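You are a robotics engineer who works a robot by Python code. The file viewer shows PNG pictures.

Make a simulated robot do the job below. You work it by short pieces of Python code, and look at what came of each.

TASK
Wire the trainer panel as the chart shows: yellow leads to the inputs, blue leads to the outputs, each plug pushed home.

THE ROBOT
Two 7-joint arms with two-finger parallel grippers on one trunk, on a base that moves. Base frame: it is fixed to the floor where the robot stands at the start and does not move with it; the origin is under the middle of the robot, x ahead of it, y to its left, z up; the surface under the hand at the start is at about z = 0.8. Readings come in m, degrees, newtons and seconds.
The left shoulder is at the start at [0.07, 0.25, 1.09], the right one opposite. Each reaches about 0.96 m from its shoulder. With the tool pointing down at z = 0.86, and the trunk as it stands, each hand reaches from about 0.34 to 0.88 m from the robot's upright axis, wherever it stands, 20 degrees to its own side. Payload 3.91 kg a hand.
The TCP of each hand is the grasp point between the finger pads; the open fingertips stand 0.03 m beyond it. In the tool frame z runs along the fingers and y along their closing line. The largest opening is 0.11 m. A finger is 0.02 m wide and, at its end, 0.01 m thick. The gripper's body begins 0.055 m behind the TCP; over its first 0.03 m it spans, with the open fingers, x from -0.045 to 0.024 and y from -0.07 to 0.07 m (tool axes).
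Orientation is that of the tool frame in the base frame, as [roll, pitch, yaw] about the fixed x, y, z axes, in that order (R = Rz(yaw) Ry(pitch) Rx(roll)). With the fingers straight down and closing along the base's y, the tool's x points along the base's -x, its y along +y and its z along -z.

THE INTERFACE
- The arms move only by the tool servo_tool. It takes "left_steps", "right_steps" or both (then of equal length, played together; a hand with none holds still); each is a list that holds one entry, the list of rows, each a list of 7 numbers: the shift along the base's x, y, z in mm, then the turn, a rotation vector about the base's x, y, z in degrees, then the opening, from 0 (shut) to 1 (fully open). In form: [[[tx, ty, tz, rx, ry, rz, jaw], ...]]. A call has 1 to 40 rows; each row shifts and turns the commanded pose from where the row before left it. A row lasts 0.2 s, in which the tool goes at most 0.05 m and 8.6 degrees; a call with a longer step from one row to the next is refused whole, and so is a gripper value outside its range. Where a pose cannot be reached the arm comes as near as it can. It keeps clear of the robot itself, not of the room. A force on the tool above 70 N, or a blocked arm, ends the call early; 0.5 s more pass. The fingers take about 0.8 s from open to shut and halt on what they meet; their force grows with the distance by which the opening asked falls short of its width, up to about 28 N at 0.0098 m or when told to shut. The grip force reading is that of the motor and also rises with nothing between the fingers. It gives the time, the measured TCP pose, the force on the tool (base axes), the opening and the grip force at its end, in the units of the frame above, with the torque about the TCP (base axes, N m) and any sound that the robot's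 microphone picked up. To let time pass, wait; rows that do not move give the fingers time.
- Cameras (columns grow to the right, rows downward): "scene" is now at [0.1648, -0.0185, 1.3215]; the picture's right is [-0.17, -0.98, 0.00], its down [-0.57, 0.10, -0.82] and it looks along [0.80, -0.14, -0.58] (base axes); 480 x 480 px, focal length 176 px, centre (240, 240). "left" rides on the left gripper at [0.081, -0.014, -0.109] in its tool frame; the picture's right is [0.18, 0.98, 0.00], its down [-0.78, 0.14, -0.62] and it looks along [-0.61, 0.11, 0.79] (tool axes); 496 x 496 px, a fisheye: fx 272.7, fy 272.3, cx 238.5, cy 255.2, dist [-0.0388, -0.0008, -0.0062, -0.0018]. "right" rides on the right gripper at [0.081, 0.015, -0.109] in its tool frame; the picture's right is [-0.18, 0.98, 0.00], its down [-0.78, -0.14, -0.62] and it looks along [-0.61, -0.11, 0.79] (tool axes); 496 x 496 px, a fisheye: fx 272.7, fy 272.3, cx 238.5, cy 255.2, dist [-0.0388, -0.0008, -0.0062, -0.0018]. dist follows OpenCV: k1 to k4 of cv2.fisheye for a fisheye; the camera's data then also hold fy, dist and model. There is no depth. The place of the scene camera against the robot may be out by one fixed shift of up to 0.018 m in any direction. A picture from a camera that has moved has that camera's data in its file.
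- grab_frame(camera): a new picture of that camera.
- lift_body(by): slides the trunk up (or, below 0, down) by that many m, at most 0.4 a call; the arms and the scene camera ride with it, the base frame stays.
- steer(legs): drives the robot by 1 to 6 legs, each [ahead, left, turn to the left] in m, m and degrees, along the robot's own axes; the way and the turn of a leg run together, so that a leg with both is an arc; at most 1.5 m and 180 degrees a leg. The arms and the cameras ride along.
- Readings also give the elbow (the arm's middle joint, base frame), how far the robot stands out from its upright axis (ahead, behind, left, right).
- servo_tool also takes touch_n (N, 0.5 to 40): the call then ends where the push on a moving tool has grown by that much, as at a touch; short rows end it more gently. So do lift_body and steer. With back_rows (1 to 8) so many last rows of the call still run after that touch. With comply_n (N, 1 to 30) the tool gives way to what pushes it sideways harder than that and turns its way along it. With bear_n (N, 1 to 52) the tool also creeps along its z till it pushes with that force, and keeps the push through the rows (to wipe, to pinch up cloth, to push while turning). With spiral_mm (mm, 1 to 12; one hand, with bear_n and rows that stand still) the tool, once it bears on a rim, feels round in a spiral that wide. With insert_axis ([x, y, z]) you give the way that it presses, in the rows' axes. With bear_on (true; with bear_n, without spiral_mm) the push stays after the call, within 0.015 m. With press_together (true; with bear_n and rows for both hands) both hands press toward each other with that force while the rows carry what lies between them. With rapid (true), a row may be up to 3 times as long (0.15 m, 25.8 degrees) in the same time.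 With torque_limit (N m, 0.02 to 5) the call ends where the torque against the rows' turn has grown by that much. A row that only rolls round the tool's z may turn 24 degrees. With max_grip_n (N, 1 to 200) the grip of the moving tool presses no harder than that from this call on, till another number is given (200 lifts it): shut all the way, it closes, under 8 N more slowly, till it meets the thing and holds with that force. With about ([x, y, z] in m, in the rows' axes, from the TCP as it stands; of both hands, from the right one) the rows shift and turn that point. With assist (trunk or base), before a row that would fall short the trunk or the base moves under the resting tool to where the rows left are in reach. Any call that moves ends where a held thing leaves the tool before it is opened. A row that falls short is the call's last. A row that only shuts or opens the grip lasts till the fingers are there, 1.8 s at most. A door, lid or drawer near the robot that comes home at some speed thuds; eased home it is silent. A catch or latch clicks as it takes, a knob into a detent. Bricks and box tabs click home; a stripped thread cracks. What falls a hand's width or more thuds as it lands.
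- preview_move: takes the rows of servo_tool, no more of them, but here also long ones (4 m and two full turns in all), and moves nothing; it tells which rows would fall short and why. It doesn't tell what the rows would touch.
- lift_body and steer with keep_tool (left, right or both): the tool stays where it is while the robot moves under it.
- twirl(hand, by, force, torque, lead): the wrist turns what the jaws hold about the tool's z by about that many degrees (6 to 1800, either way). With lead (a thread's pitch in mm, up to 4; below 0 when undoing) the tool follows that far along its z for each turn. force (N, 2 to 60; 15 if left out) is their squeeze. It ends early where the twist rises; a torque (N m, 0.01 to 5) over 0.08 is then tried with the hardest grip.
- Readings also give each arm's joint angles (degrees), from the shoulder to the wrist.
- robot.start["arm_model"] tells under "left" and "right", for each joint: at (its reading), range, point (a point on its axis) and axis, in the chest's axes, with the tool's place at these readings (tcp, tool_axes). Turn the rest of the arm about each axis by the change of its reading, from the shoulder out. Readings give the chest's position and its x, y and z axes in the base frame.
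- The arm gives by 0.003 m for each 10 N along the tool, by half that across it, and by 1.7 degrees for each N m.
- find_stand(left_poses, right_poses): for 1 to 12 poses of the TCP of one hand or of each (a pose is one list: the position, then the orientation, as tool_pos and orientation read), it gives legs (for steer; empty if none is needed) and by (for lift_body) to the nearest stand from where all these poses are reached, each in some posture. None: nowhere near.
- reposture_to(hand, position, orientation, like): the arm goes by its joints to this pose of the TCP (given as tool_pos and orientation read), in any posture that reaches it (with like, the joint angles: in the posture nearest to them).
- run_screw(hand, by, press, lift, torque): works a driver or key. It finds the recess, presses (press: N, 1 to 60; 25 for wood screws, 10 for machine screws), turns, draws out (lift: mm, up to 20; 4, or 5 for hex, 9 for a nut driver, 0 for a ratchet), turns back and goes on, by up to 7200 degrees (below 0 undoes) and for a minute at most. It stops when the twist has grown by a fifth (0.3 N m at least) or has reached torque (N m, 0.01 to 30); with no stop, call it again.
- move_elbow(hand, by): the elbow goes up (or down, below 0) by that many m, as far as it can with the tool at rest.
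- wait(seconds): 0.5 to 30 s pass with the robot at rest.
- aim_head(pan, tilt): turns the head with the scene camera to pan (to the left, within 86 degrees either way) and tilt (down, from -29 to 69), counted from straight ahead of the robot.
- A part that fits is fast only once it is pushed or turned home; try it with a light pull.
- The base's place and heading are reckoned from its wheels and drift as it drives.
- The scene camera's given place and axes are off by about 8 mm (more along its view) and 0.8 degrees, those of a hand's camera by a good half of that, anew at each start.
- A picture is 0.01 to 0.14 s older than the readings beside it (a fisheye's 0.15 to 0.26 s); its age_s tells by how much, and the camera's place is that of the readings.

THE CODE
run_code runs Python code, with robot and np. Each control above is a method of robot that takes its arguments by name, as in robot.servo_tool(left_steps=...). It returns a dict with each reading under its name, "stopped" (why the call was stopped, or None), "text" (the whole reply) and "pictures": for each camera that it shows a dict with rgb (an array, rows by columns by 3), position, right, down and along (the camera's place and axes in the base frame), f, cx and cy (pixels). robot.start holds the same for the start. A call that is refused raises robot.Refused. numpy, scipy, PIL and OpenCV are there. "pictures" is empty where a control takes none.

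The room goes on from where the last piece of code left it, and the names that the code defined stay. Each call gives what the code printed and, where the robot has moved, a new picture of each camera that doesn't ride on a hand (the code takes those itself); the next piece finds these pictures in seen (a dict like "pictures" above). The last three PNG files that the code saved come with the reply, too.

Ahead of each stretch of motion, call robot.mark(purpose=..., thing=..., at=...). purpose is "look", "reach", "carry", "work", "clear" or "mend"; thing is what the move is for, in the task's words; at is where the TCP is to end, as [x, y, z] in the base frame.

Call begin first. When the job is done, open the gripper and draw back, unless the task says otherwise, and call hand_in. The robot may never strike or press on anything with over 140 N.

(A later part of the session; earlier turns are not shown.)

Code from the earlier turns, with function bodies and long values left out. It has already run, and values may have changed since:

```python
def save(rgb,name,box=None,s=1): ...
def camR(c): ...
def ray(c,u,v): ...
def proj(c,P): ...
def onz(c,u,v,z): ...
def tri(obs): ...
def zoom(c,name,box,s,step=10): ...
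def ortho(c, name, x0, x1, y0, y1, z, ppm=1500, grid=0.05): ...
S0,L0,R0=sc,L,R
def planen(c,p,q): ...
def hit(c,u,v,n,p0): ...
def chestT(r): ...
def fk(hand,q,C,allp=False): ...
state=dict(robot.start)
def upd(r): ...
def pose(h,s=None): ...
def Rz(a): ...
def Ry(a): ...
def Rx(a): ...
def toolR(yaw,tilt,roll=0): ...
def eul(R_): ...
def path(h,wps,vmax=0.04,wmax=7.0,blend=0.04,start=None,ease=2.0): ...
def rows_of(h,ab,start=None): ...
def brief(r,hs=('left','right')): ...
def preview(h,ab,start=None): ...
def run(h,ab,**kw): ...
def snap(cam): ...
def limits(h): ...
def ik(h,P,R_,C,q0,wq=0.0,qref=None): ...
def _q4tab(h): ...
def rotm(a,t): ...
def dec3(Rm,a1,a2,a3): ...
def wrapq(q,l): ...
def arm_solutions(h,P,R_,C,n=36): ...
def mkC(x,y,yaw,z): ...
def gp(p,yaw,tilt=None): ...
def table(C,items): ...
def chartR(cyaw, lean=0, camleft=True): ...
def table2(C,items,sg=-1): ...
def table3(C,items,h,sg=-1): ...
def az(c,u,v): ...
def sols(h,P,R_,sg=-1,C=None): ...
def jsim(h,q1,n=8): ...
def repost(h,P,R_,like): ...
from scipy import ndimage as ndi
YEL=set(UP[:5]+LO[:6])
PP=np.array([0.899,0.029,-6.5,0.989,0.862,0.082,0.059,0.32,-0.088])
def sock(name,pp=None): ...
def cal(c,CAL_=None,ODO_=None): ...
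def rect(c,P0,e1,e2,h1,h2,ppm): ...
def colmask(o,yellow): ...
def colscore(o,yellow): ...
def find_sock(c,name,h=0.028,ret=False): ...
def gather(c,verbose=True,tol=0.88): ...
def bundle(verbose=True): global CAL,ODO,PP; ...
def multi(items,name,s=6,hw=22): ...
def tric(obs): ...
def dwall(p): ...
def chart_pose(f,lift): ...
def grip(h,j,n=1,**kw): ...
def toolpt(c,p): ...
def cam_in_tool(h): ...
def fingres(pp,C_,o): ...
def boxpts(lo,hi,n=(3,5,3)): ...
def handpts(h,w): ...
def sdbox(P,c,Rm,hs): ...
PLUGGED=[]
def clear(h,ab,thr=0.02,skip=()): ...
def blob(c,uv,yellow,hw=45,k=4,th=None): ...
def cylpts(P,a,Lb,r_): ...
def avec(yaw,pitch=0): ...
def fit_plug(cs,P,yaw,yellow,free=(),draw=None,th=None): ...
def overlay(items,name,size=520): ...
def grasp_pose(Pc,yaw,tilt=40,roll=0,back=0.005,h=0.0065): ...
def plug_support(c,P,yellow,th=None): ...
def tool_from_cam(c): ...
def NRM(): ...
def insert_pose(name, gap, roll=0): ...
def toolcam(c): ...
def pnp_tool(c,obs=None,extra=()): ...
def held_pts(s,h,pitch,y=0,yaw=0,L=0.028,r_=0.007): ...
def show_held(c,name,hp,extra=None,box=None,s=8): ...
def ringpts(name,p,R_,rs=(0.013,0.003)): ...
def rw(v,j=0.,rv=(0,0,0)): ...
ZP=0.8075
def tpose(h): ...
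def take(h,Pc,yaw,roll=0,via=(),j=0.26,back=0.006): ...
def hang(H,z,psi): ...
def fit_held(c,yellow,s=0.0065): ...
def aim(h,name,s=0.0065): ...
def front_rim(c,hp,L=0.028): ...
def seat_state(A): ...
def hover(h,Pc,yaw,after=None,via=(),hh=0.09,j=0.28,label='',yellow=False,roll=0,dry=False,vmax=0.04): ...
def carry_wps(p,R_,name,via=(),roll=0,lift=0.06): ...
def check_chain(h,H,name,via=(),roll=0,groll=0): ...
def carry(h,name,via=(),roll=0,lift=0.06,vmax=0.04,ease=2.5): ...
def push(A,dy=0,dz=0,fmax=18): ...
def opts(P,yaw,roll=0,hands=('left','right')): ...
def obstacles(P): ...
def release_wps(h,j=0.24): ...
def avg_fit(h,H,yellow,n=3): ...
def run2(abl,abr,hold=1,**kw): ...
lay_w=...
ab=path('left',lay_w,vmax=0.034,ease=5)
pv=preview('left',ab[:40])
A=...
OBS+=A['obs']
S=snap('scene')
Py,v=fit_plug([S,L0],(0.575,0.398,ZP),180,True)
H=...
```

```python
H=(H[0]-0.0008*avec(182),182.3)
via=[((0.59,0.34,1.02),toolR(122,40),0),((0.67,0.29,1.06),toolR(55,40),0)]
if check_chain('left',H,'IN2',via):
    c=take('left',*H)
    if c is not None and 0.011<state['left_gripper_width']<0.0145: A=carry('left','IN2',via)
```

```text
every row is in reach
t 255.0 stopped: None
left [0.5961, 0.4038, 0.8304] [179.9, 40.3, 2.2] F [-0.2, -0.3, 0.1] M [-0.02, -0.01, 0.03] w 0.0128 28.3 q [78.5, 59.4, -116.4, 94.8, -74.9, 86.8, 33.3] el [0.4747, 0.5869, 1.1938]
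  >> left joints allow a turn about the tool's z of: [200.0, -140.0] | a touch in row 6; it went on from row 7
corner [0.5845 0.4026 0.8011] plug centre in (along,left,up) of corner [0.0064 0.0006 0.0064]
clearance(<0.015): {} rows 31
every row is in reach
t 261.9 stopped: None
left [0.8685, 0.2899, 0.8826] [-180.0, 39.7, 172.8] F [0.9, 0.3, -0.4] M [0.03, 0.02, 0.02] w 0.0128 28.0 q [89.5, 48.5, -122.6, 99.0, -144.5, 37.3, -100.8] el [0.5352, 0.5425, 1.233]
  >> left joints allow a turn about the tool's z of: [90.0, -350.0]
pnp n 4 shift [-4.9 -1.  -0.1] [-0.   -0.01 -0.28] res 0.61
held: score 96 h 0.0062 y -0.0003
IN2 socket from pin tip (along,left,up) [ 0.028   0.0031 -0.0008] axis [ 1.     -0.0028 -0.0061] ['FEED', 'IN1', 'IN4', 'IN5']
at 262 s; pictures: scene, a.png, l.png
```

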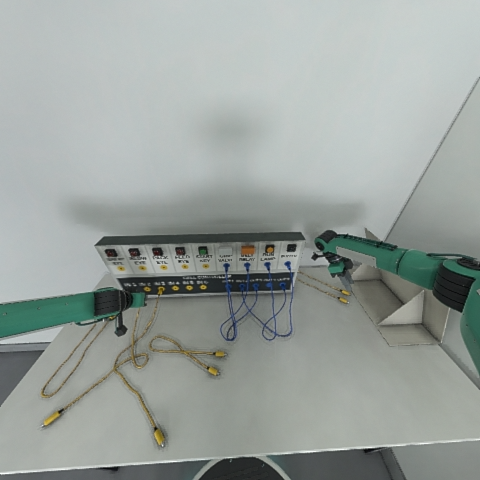

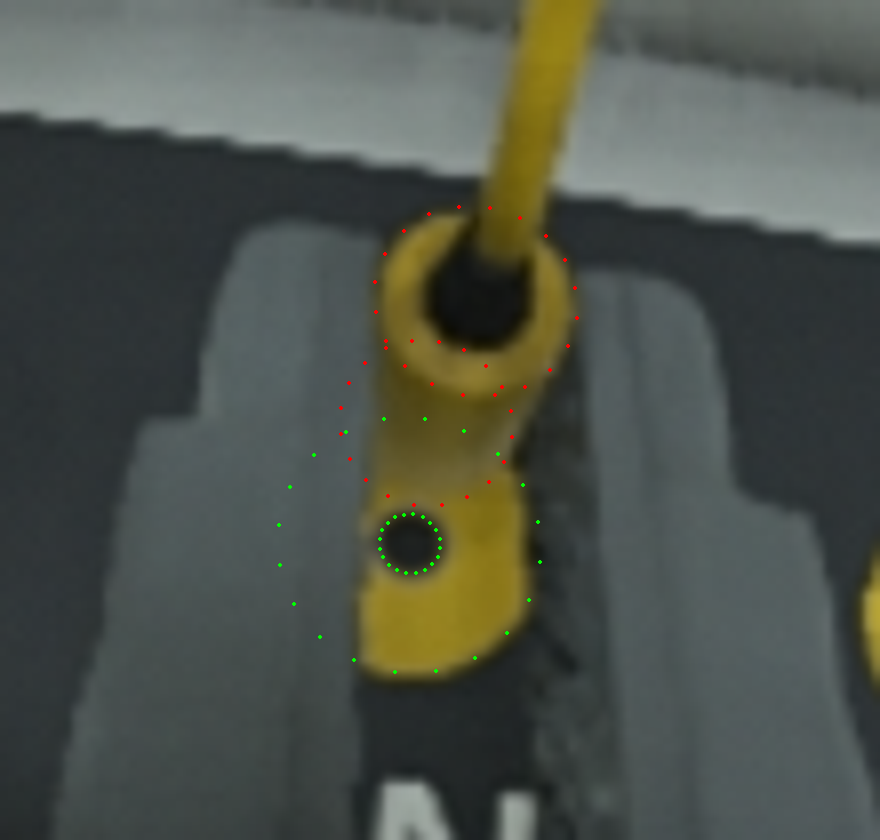

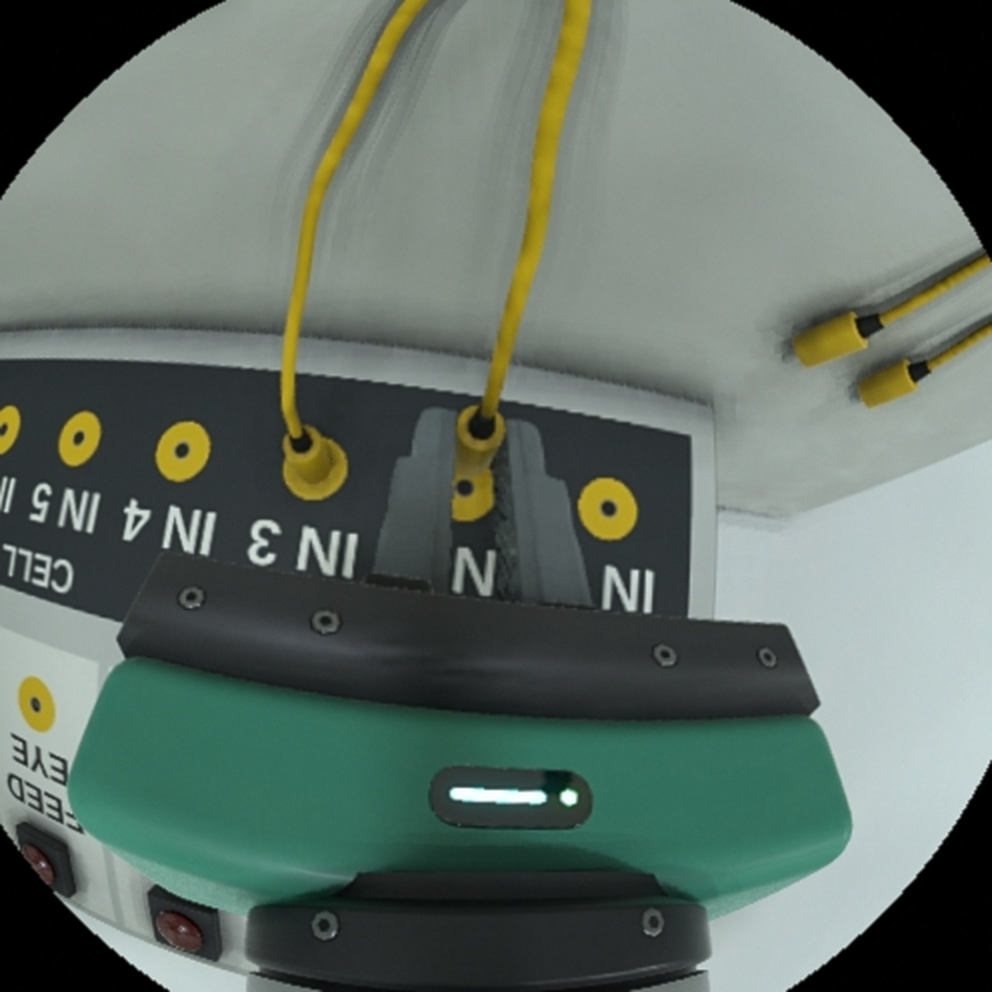

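```python
run2.__defaults__=(2,)
upd(robot.wait(seconds=0.5));A=aim('left','IN2')
```

```text
pnp n 5 shift [-0.6 -1.  -0.3] [ 0.01 -0.02 -0.24] res 0.54
held: score 94 h 0.0062 y -0.0003
IN2 socket from pin tip (along,left,up) [ 0.0239  0.0027 -0.001 ] axis [ 1.     -0.0016 -0.0053] ['FEED', 'IN1', 'IN3', 'IN4', 'IN5']
at 262 s; pictures: scene, a.png, l.png
```

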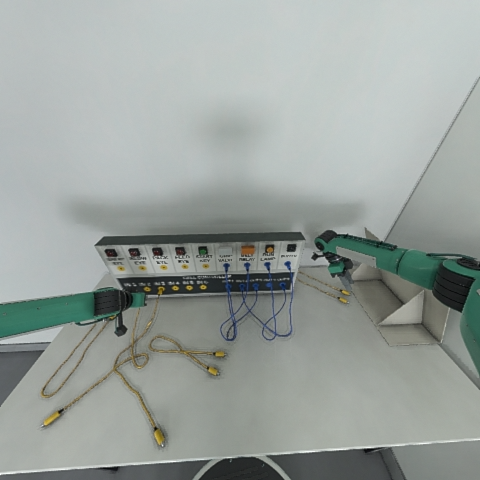

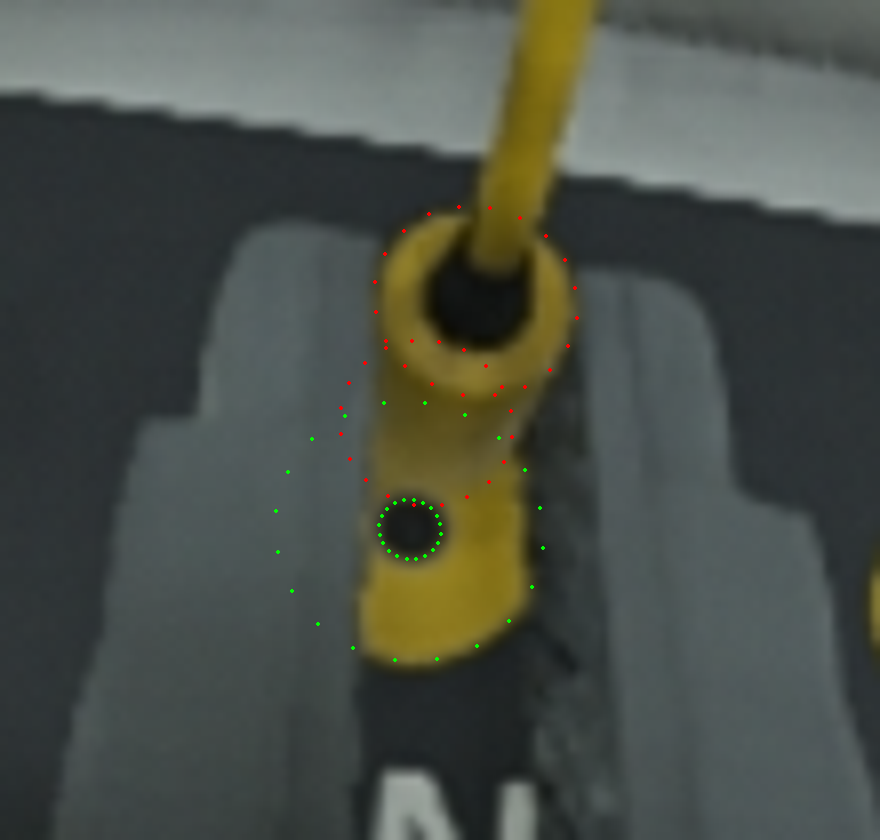

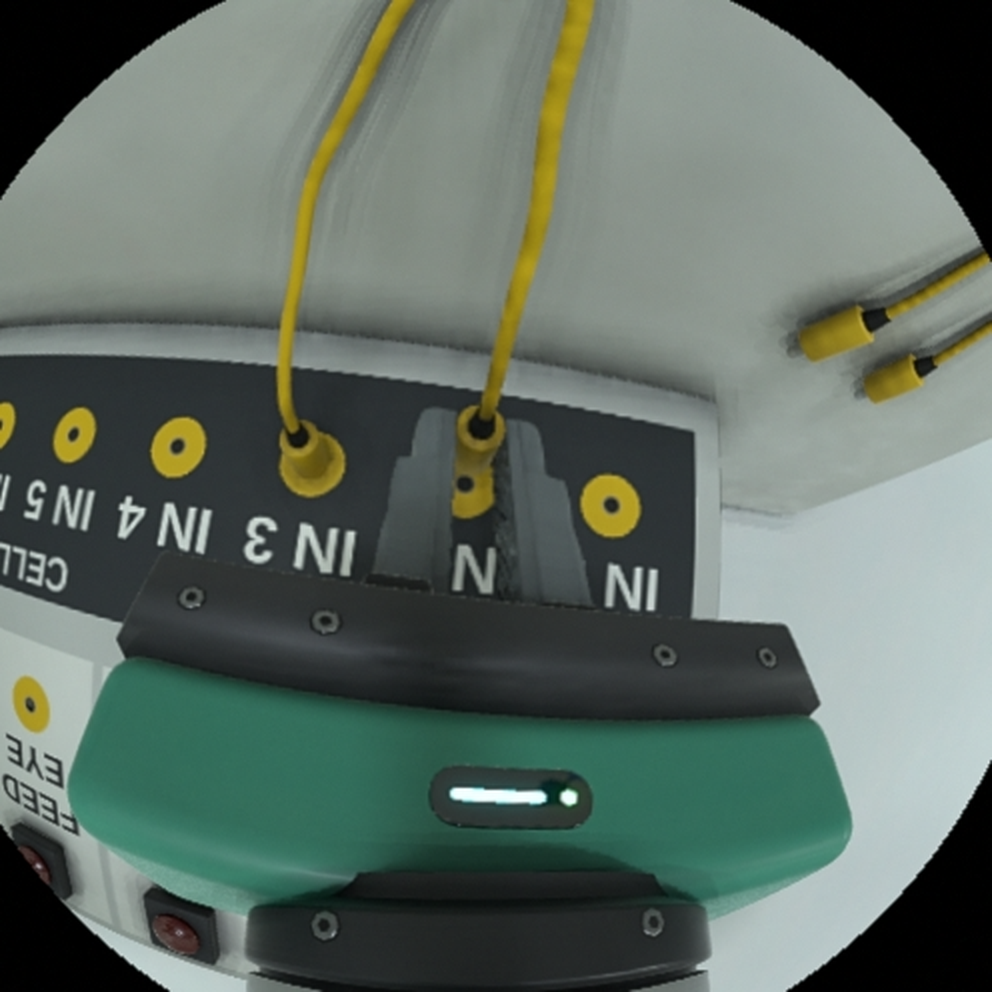

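```python
ok=push(A,dz=0.0009,dy=-0.0002)
S=snap('scene');ortho(cal(S),'l.png',0.4,1.0,-0.45,0.6,ZP,1450)
print(fit_plug([A['c'],L0],(0.865,0.41,ZP),-20,True));print(fit_plug([A['c'],L0],(0.88,0.455,ZP),-8,True))
```

```text
t 266.7 stopped: None
left [0.9003, 0.2874, 0.8818] [179.8, 39.6, 172.9] F [3.3, 2.6, 1.8] M [0.03, -0.06, 0.06] w 0.0128 28.1 q [89.6, 45.0, -122.5, 92.9, -140.1, 35.1, -103.9] el [0.5561, 0.5192, 1.2334]
  >> left joints allow a turn about the tool's z of: [90.0, -350.0] | a touch in row 15; it went on from row 20 | heard: snap
pnp n 3 shift [-0.2 -1.6  0.2] [ 0.08 -0.01 -0.1 ] res 0.13
  socket from plug centre [ 0.0174  0.0008 -0.0007] F (pull+,left,up) [2.9 3.  1.8]
!! CHECK
(array([0.8664, 0.4095, 0.8075]), {'x': np.float64(0.866445569939775), 'y': np.float64(0.40954158825416276), 'z': np.float64(0.8075), 'yaw': np.float64(-25.27697720769316), 'L': 0.026, 'r': 0.0066, 'pitch': 0.0, 'rms': np.float64(0.5243301734126327)})
(array([0.8822, 0.4546, 0.8075]), {'x': np.float64(0.8822142939680123), 'y': np.float64(0.45462380553525616), 'z': np.float64(0.8075), 'yaw': np.float64(-13.724725062894453), 'L': 0.026, 'r': 0.0066, 'pitch': 0.0, 'rms': np.float64(0.5831451990922174)})
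at 267 s; pictures: scene, a.png, l.png
```

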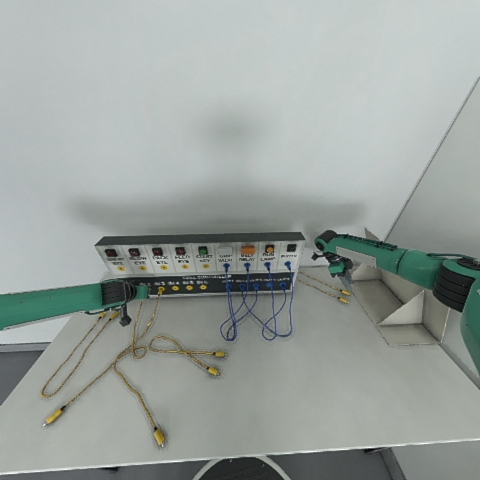

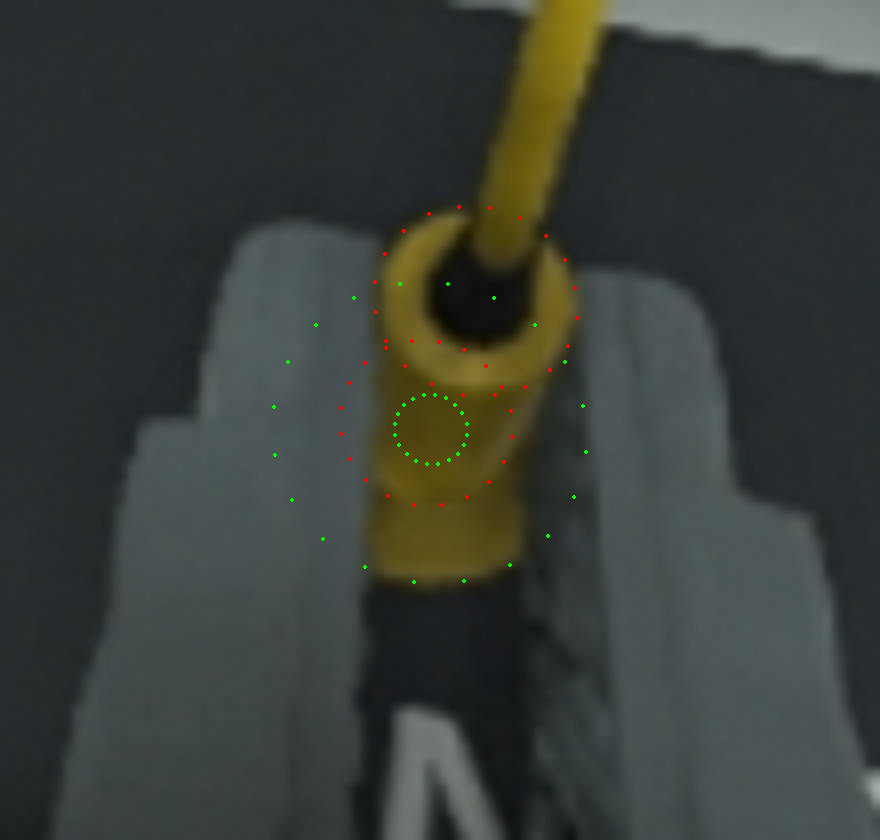

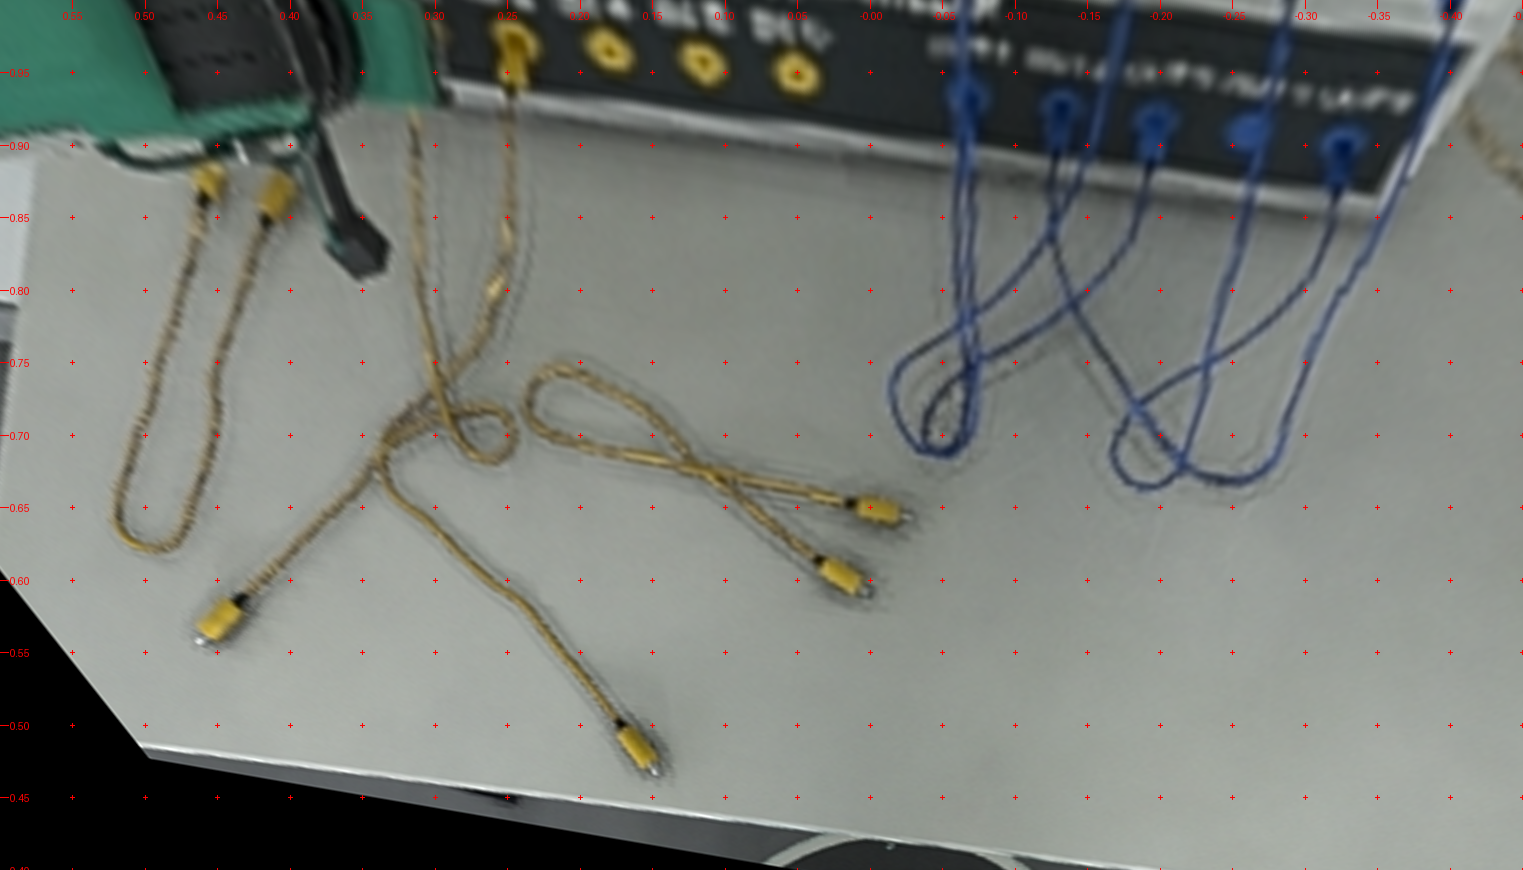

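```python
PLUGGED.append('IN2')
H=hover('left',(0.8664,0.4095,ZP),-24,after='IN2',via=[((0.81,0.40,0.96),toolR(-20,40),0.28)],label='left-most yellow lead, first plug (for IN 1)',yellow=True)
```

```text
clearance(<0.02): {} rows 7
every row is in reach
t 267.5 stopped: None
left [0.8999, 0.2877, 0.8812] [179.8, 39.8, 172.2] F [0.4, 0.1, -0.7] M [-0.02, 0.03, 0.0] w 0.0268 0.1 q [89.6, 45.1, -122.7, 92.9, -140.0, 34.6, -104.3] el [0.5532, 0.5239, 1.2292]
  >> left joints allow a turn about the tool's z of: [90.0, -350.0]
t 269.8 stopped: None
left [0.8498, 0.4167, 0.9207] [-179.4, 40.0, 156.5] F [0.4, -0.2, -1.3] M [0.0, -0.01, 0.02] w 0.0307 0.1 q [97.9, 64.3, -128.0, 95.0, -98.5, 19.2, -166.7] el [0.4451, 0.6054, 1.2592]
  >> left joints allow a turn about the tool's z of: [10.0, -340.0]
plug [0.865  0.4117 0.8075] -25.4 rms 0.65
at 270 s; pictures: scene, l.png, a.png
```

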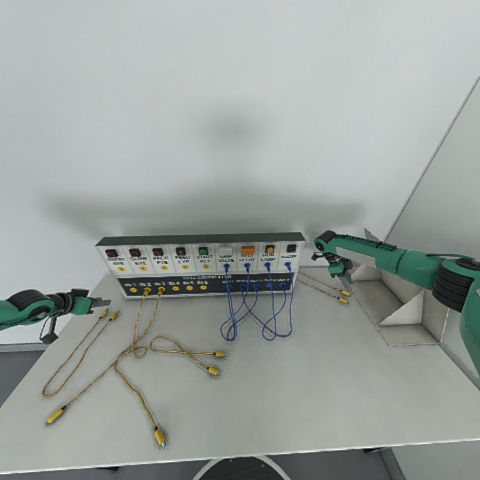

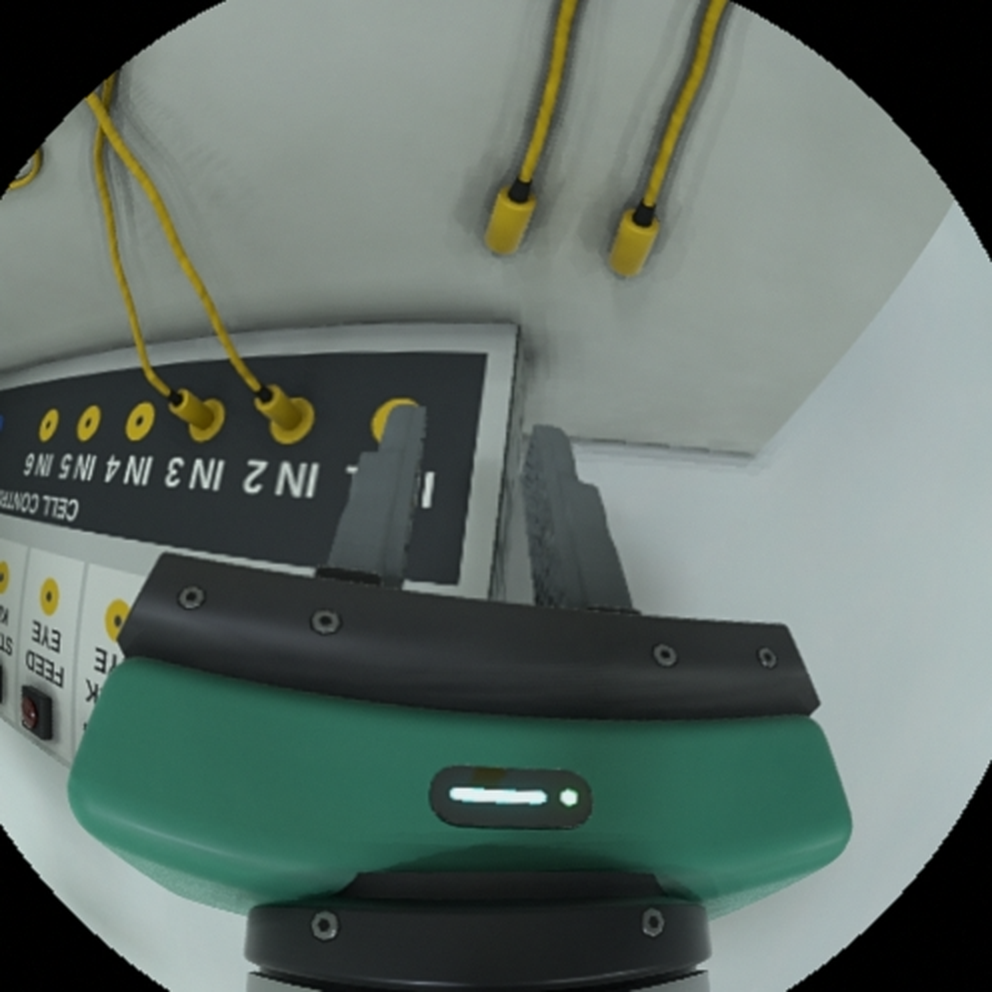

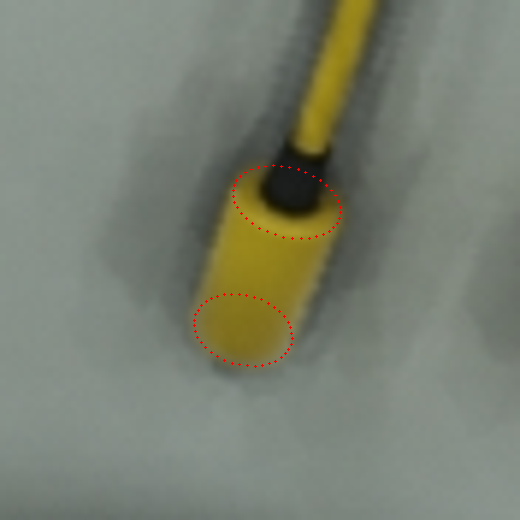

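```python
H=(H[0],-24.)
_cw=carry_wps
def carry_wps(p,R_,name,via=(),roll=0,lift=0.06):
    Pi,Ri=insert_pose(name,0.035,roll)
    return [(p+[0,0,0.035],R_,0),(Pi-NRM()*0.018,Ri,0),(Pi,Ri,0)]
if check_chain('left',H,'IN1'):
    c=take('left',*H)
    if c is not None and 0.011<state['left_gripper_width']<0.0145: A=carry('left','IN1',vmax=0.025,ease=1.5)
carry_wps=_cw
```

```text
every row is in reach
t 275.0 stopped: None
left [0.8483, 0.4185, 0.8293] [179.8, 39.9, 156.0] F [0.6, 0.1, 0.1] M [-0.05, 0.0, -0.01] w 0.0124 27.8 q [84.7, 59.5, -125.1, 87.4, -110.2, 10.9, -157.6] el [0.4716, 0.5891, 1.2163]
  >> left joints allow a turn about the tool's z of: [80.0, -360.0] | a touch in row 6; it went on from row 7
corner [0.8593 0.4134 0.8   ] plug centre in (along,left,up) of corner [0.006  0.0008 0.0075]
clearance(<0.015): {} rows 5
every row is in reach
t 277.5 stopped: None
left [0.8773, 0.3505, 0.8823] [179.8, 40.4, 172.6] F [-0.4, -0.2, -0.2] M [0.02, 0.0, 0.02] w 0.0124 27.7 q [78.4, 56.4, -106.9, 95.5, -139.2, 36.0, -118.6] el [0.491, 0.5743, 1.1955]
  >> left joints allow a turn about the tool's z of: [90.0, -360.0]
pnp n 2 shift [-2.7 -1.7  0.3] [-0.03 -0.   -0.1 ] res 0.17
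held: score 98 h 0.0060 y -0.0001
IN1 socket from pin tip (along,left,up) [ 0.0248  0.0015 -0.0009] axis [1.     0.0011 0.0072] ['PACK', 'IN4']
at 277 s; pictures: scene, a.png, l.png
```

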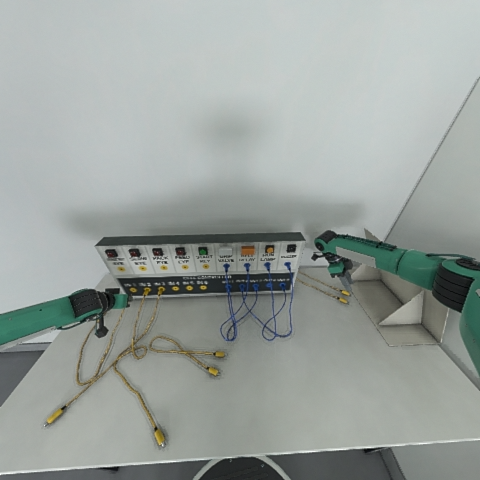

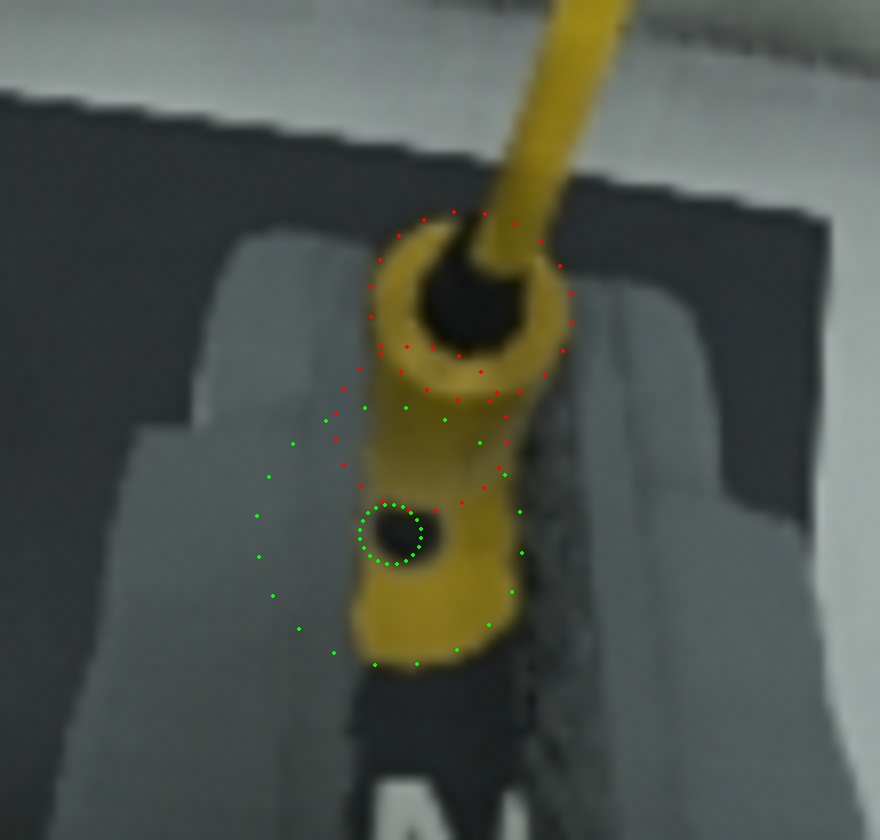

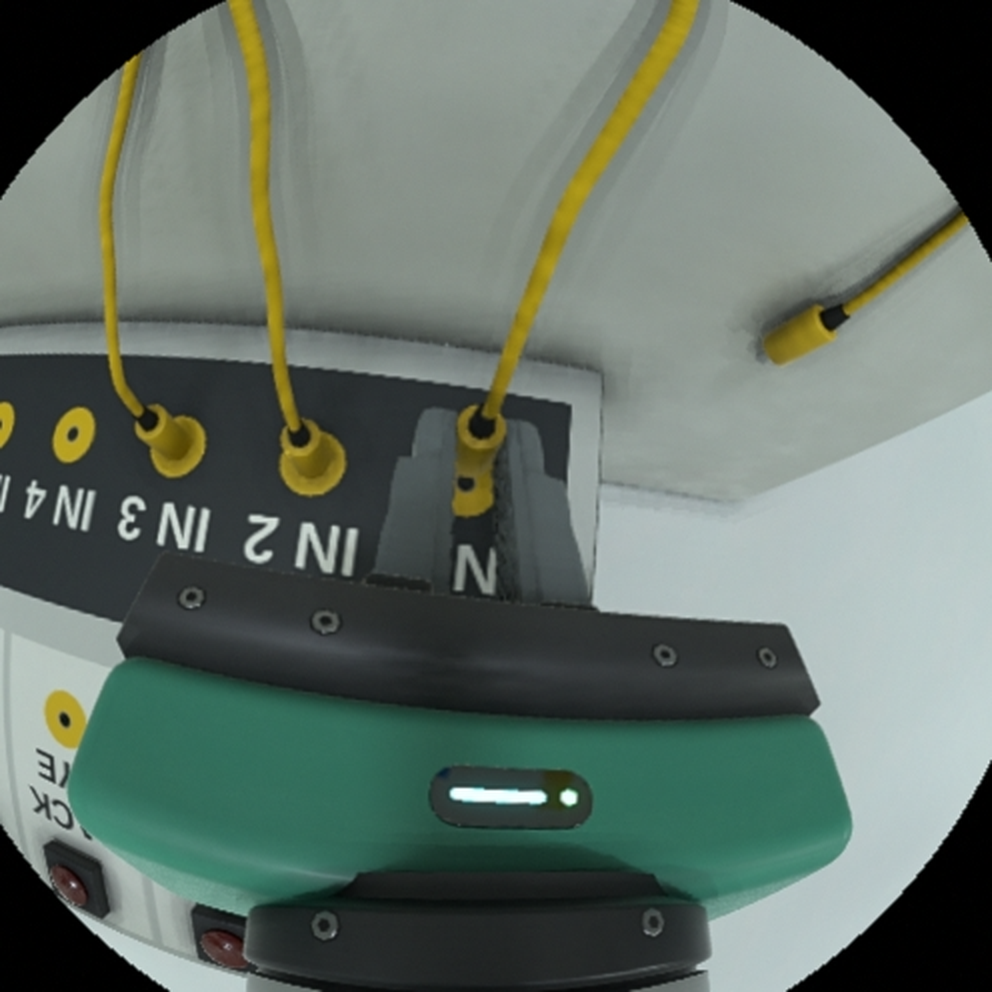

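```python
ok=push(A,dy=0.0015,dz=0.0002)
S=snap('scene');ortho(cal(S),'l.png',0.4,1.0,-0.45,0.6,ZP,1450)
P4,v=fit_plug([S],(0.648,-0.005,ZP),-100,True);print(P4,v['yaw']);P4n,v=fit_plug([S],(0.603,0.02,ZP),-120,True);print(P4n,v['yaw'])
opts((0.573,0.448,ZP),135)
```

```text
t 281.9 stopped: None
left [0.9098, 0.348, 0.8816] [179.6, 40.4, 172.0] F [1.8, -1.8, 1.4] M [-0.08, -0.04, -0.07] w 0.0123 28.1 q [79.1, 52.7, -107.1, 89.2, -134.5, 34.0, -123.0] el [0.5116, 0.5602, 1.1913]
  >> left joints allow a turn about the tool's z of: [80.0, -360.0] | a touch in row 16; it went on from row 21 | heard: snap
pnp n 2 shift [-1.2 -1.  -0.2] [ 0.04 -0.02 -0.06] res 0.11
  socket from plug centre [ 0.0179 -0.0007 -0.0001] F (pull+,left,up) [ 2.  -1.6  1.4]
!! CHECK
[ 0.6482 -0.005   0.8075] -103.22743018640823
[0.6035 0.0203 0.8075] -122.59994270541242
[0.573 0.448 0.808] 135
    l-1 m1 [  92   52 -139  105   85  -84 -171] el[0.52 0.56 1.24]
    l+1 m22 [  83   57 -125  105 -101   92    8] el[0.49 0.58 1.21]
at 282 s; pictures: scene, a.png, l.png
```

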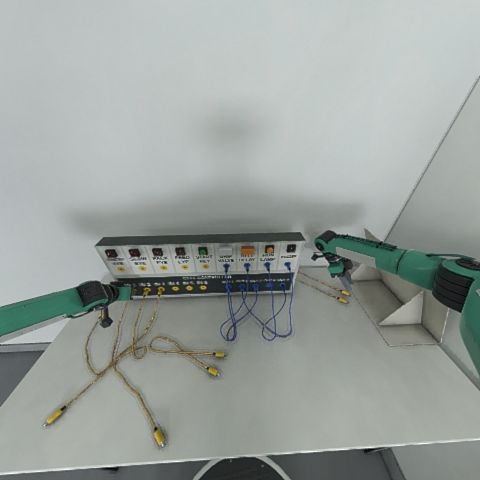

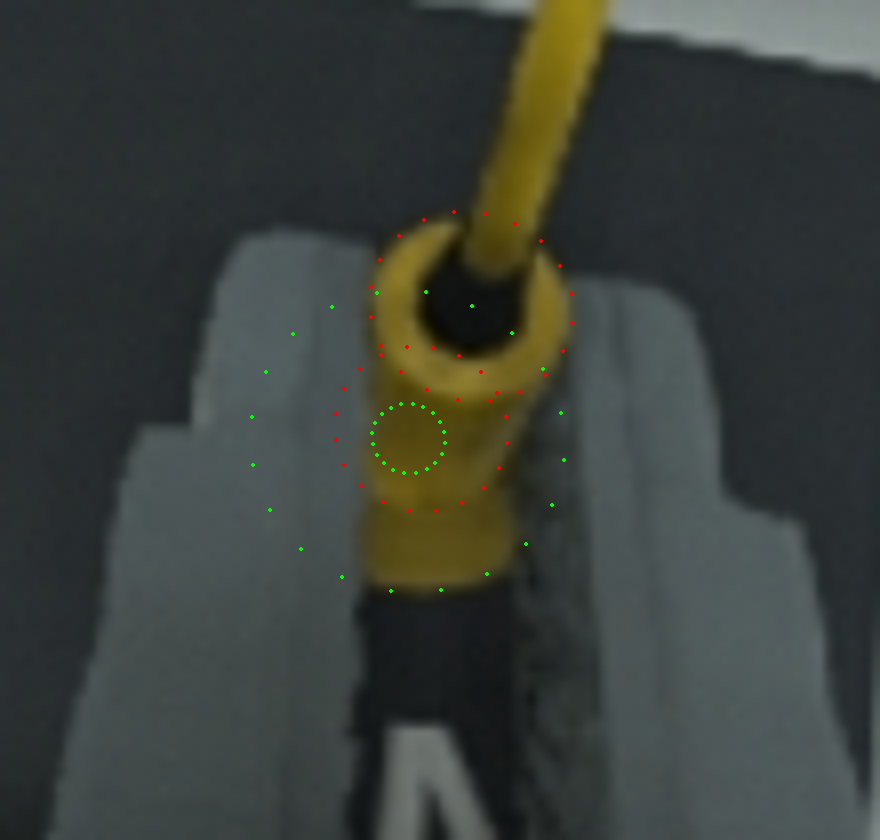

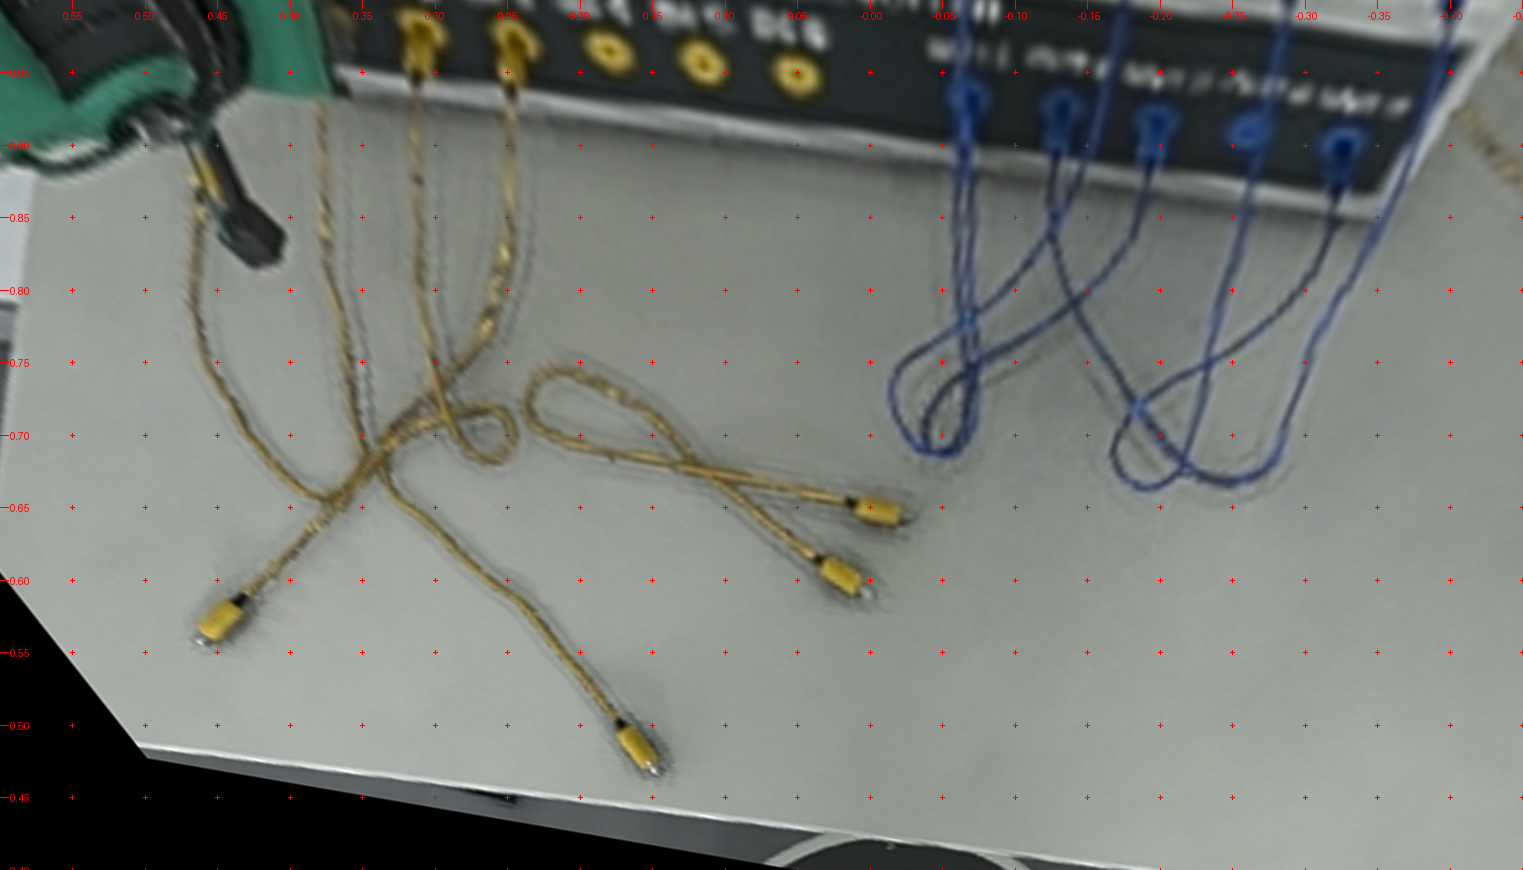

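```python
PLUGGED.append('IN1')
Py,v=fit_plug([A['c']],(0.882,0.455,ZP),-8,True);print(Py,v['yaw'])
H=hover('left',Py,v['yaw'],after='IN1',via=[((0.83,0.44,0.95),toolR(-8,40),0.28)],label='yellow lead from IN 1, free plug (for SLOW EYE)',yellow=True)
```

```text
[0.8819 0.457  0.8075] -15.730961392222714
clearance(<0.02): {} rows 7
every row is in reach
t 282.5 stopped: None
left [0.9079, 0.3497, 0.8816] [179.6, 40.3, 172.5] F [-0.1, 0.2, -0.3] M [-0.02, 0.02, 0.0] w 0.0262 0.1 q [79.0, 52.9, -107.0, 89.4, -134.9, 34.3, -122.3] el [0.5105, 0.5609, 1.1948]
  >> left joints allow a turn about the tool's z of: [80.0, -360.0]
t 285.6 stopped: None
left [0.8644, 0.4594, 0.9199] [-179.7, 40.4, 164.1] F [-0.4, -0.4, 0.0] M [0.01, -0.02, -0.04] w 0.031 0.1 q [86.9, 67.4, -112.5, 91.1, -104.0, 25.0, -162.6] el [0.4301, 0.6133, 1.2267]
  >> left joints allow a turn about the tool's z of: [10.0, -340.0]
plug [0.8843 0.4577 0.8075] -15.2 rms 0.53
at 286 s; pictures: scene, l.png, a.png
```

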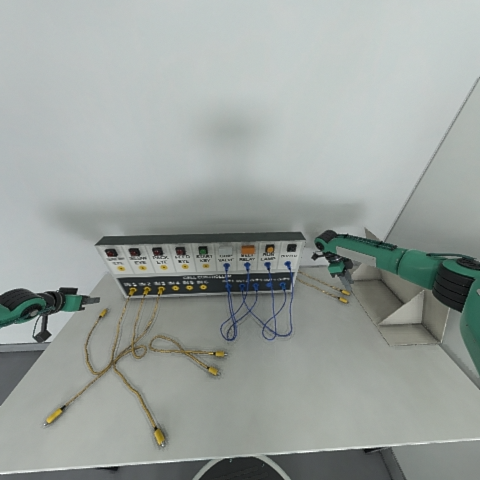

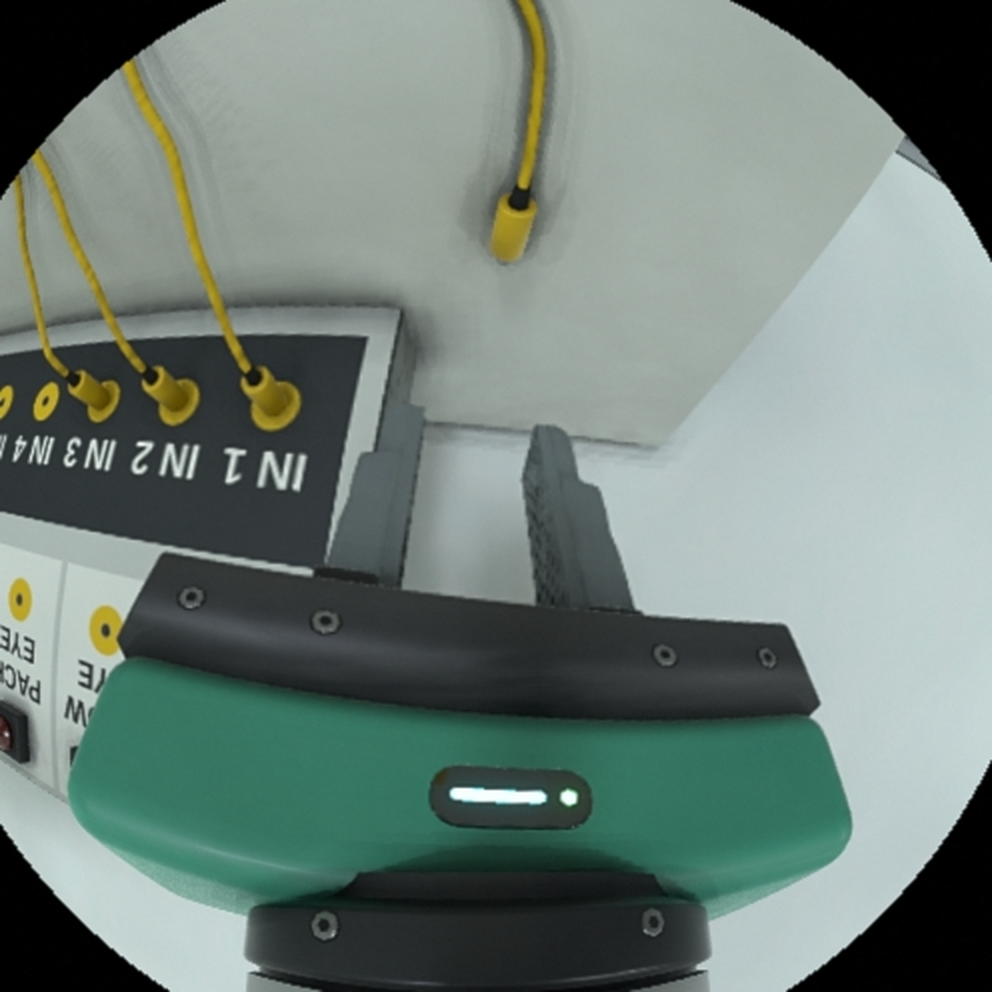

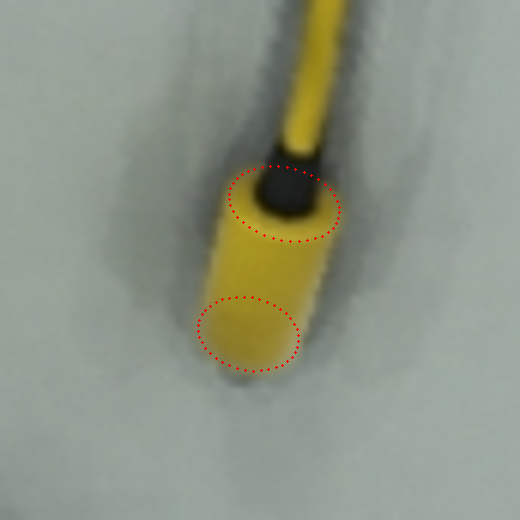

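```python
def aim(h,name,s=0.0065):
    c=snap(h);obs=gather(c,False);pt,Rt=pnp_tool(c,obs);hp=fit_held(c,name in YEL,s)
    Q=Rz(PP[2]);d=Q.T@(sock(name)-(pt+Rt@(hp[0]+hp[1]*0.026)))
    print(name,'socket from pin tip (along,left,up)',d,'axis',Q.T@Rt@hp[1],[o[1] for o in obs])
    o,P,uv=rect(toolcam(c),Rt.T@(sock(name)-pt),Rt.T@Q[:,1],Rt.T@Q[:,2],0.006,0.006,5000)
    g=o.astype(float).max(-1);m=g<g[20:41,20:41].min()+0.35*(np.percentile(g,85)-g[20:41,20:41].min());lab,n=ndi.label(m)
    if n:
        i=min(range(1,n+1),key=lambda i:np.hypot(*(np.argwhere(lab==i).mean(0)-30)));yx=np.argwhere(lab==i)
        print('hole offset dy,dz (mm)',((yx.mean(0)-30)/5)[::-1].round(2),'size',(np.ptp(yx,axis=0)/5)[::-1])
    show_held(c,'a.png',hp,ringpts(name,pt,Rt));save(c['rgb'],h[0]+'.png',None,2)
    return dict(c=c,d=d,hp=hp,obs=obs,name=name,h=h)
via=[((0.82,0.39,0.99),toolR(-10,40),0)]
if check_chain('left',H,'SLOW',via):
    c=take('left',*H)
    if c is not None and 0.011<state['left_gripper_width']<0.0145: A=carry('left','SLOW',via)
```

```text
every row is in reach
t 289.4 stopped: None
left [0.8669, 0.4641, 0.8298] [179.9, 39.7, 164.7] F [0.5, -0.9, 0.0] M [-0.03, 0.0, -0.01] w 0.0124 27.5 q [76.9, 61.5, -113.4, 82.5, -111.6, 15.7, -155.6] el [0.4579, 0.5937, 1.191]
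  >> left joints allow a turn about the tool's z of: [80.0, -350.0] | a touch in row 6; it went on from row 7
corner [0.8779 0.4603 0.8001] plug centre in (along,left,up) of corner [ 0.0068 -0.0008  0.0074]
clearance(<0.015): {} rows 11
every row is in reach
t 293.2 stopped: None
left [0.868, 0.2729, 1.0085] [-180.0, 39.9, 172.5] F [-0.4, -0.1, -0.9] M [0.03, 0.02, -0.02] w 0.0124 28.0 q [90.0, 54.2, -103.4, 107.0, -129.6, 52.6, -118.3] el [0.5127, 0.564, 1.2391]
  >> left joints allow a turn about the tool's z of: [80.0, -350.0]
pnp n 6 shift [-0.6 -2.7  0.8] [ 0.15  0.09 -0.33] res 0.43
held: score 92 h 0.0062 y -0.0001
SLOW socket from pin tip (along,left,up) [ 0.022   0.002  -0.0014] axis [ 1.     -0.0036 -0.0041] ['ENTRY', 'PACK', 'FEED', 'IN4', 'IN5', 'IN6']
hole offset dy,dz (mm) [-0.15  0.45] size [6.6 4.4]
at 294 s; pictures: scene, a.png, l.png
```

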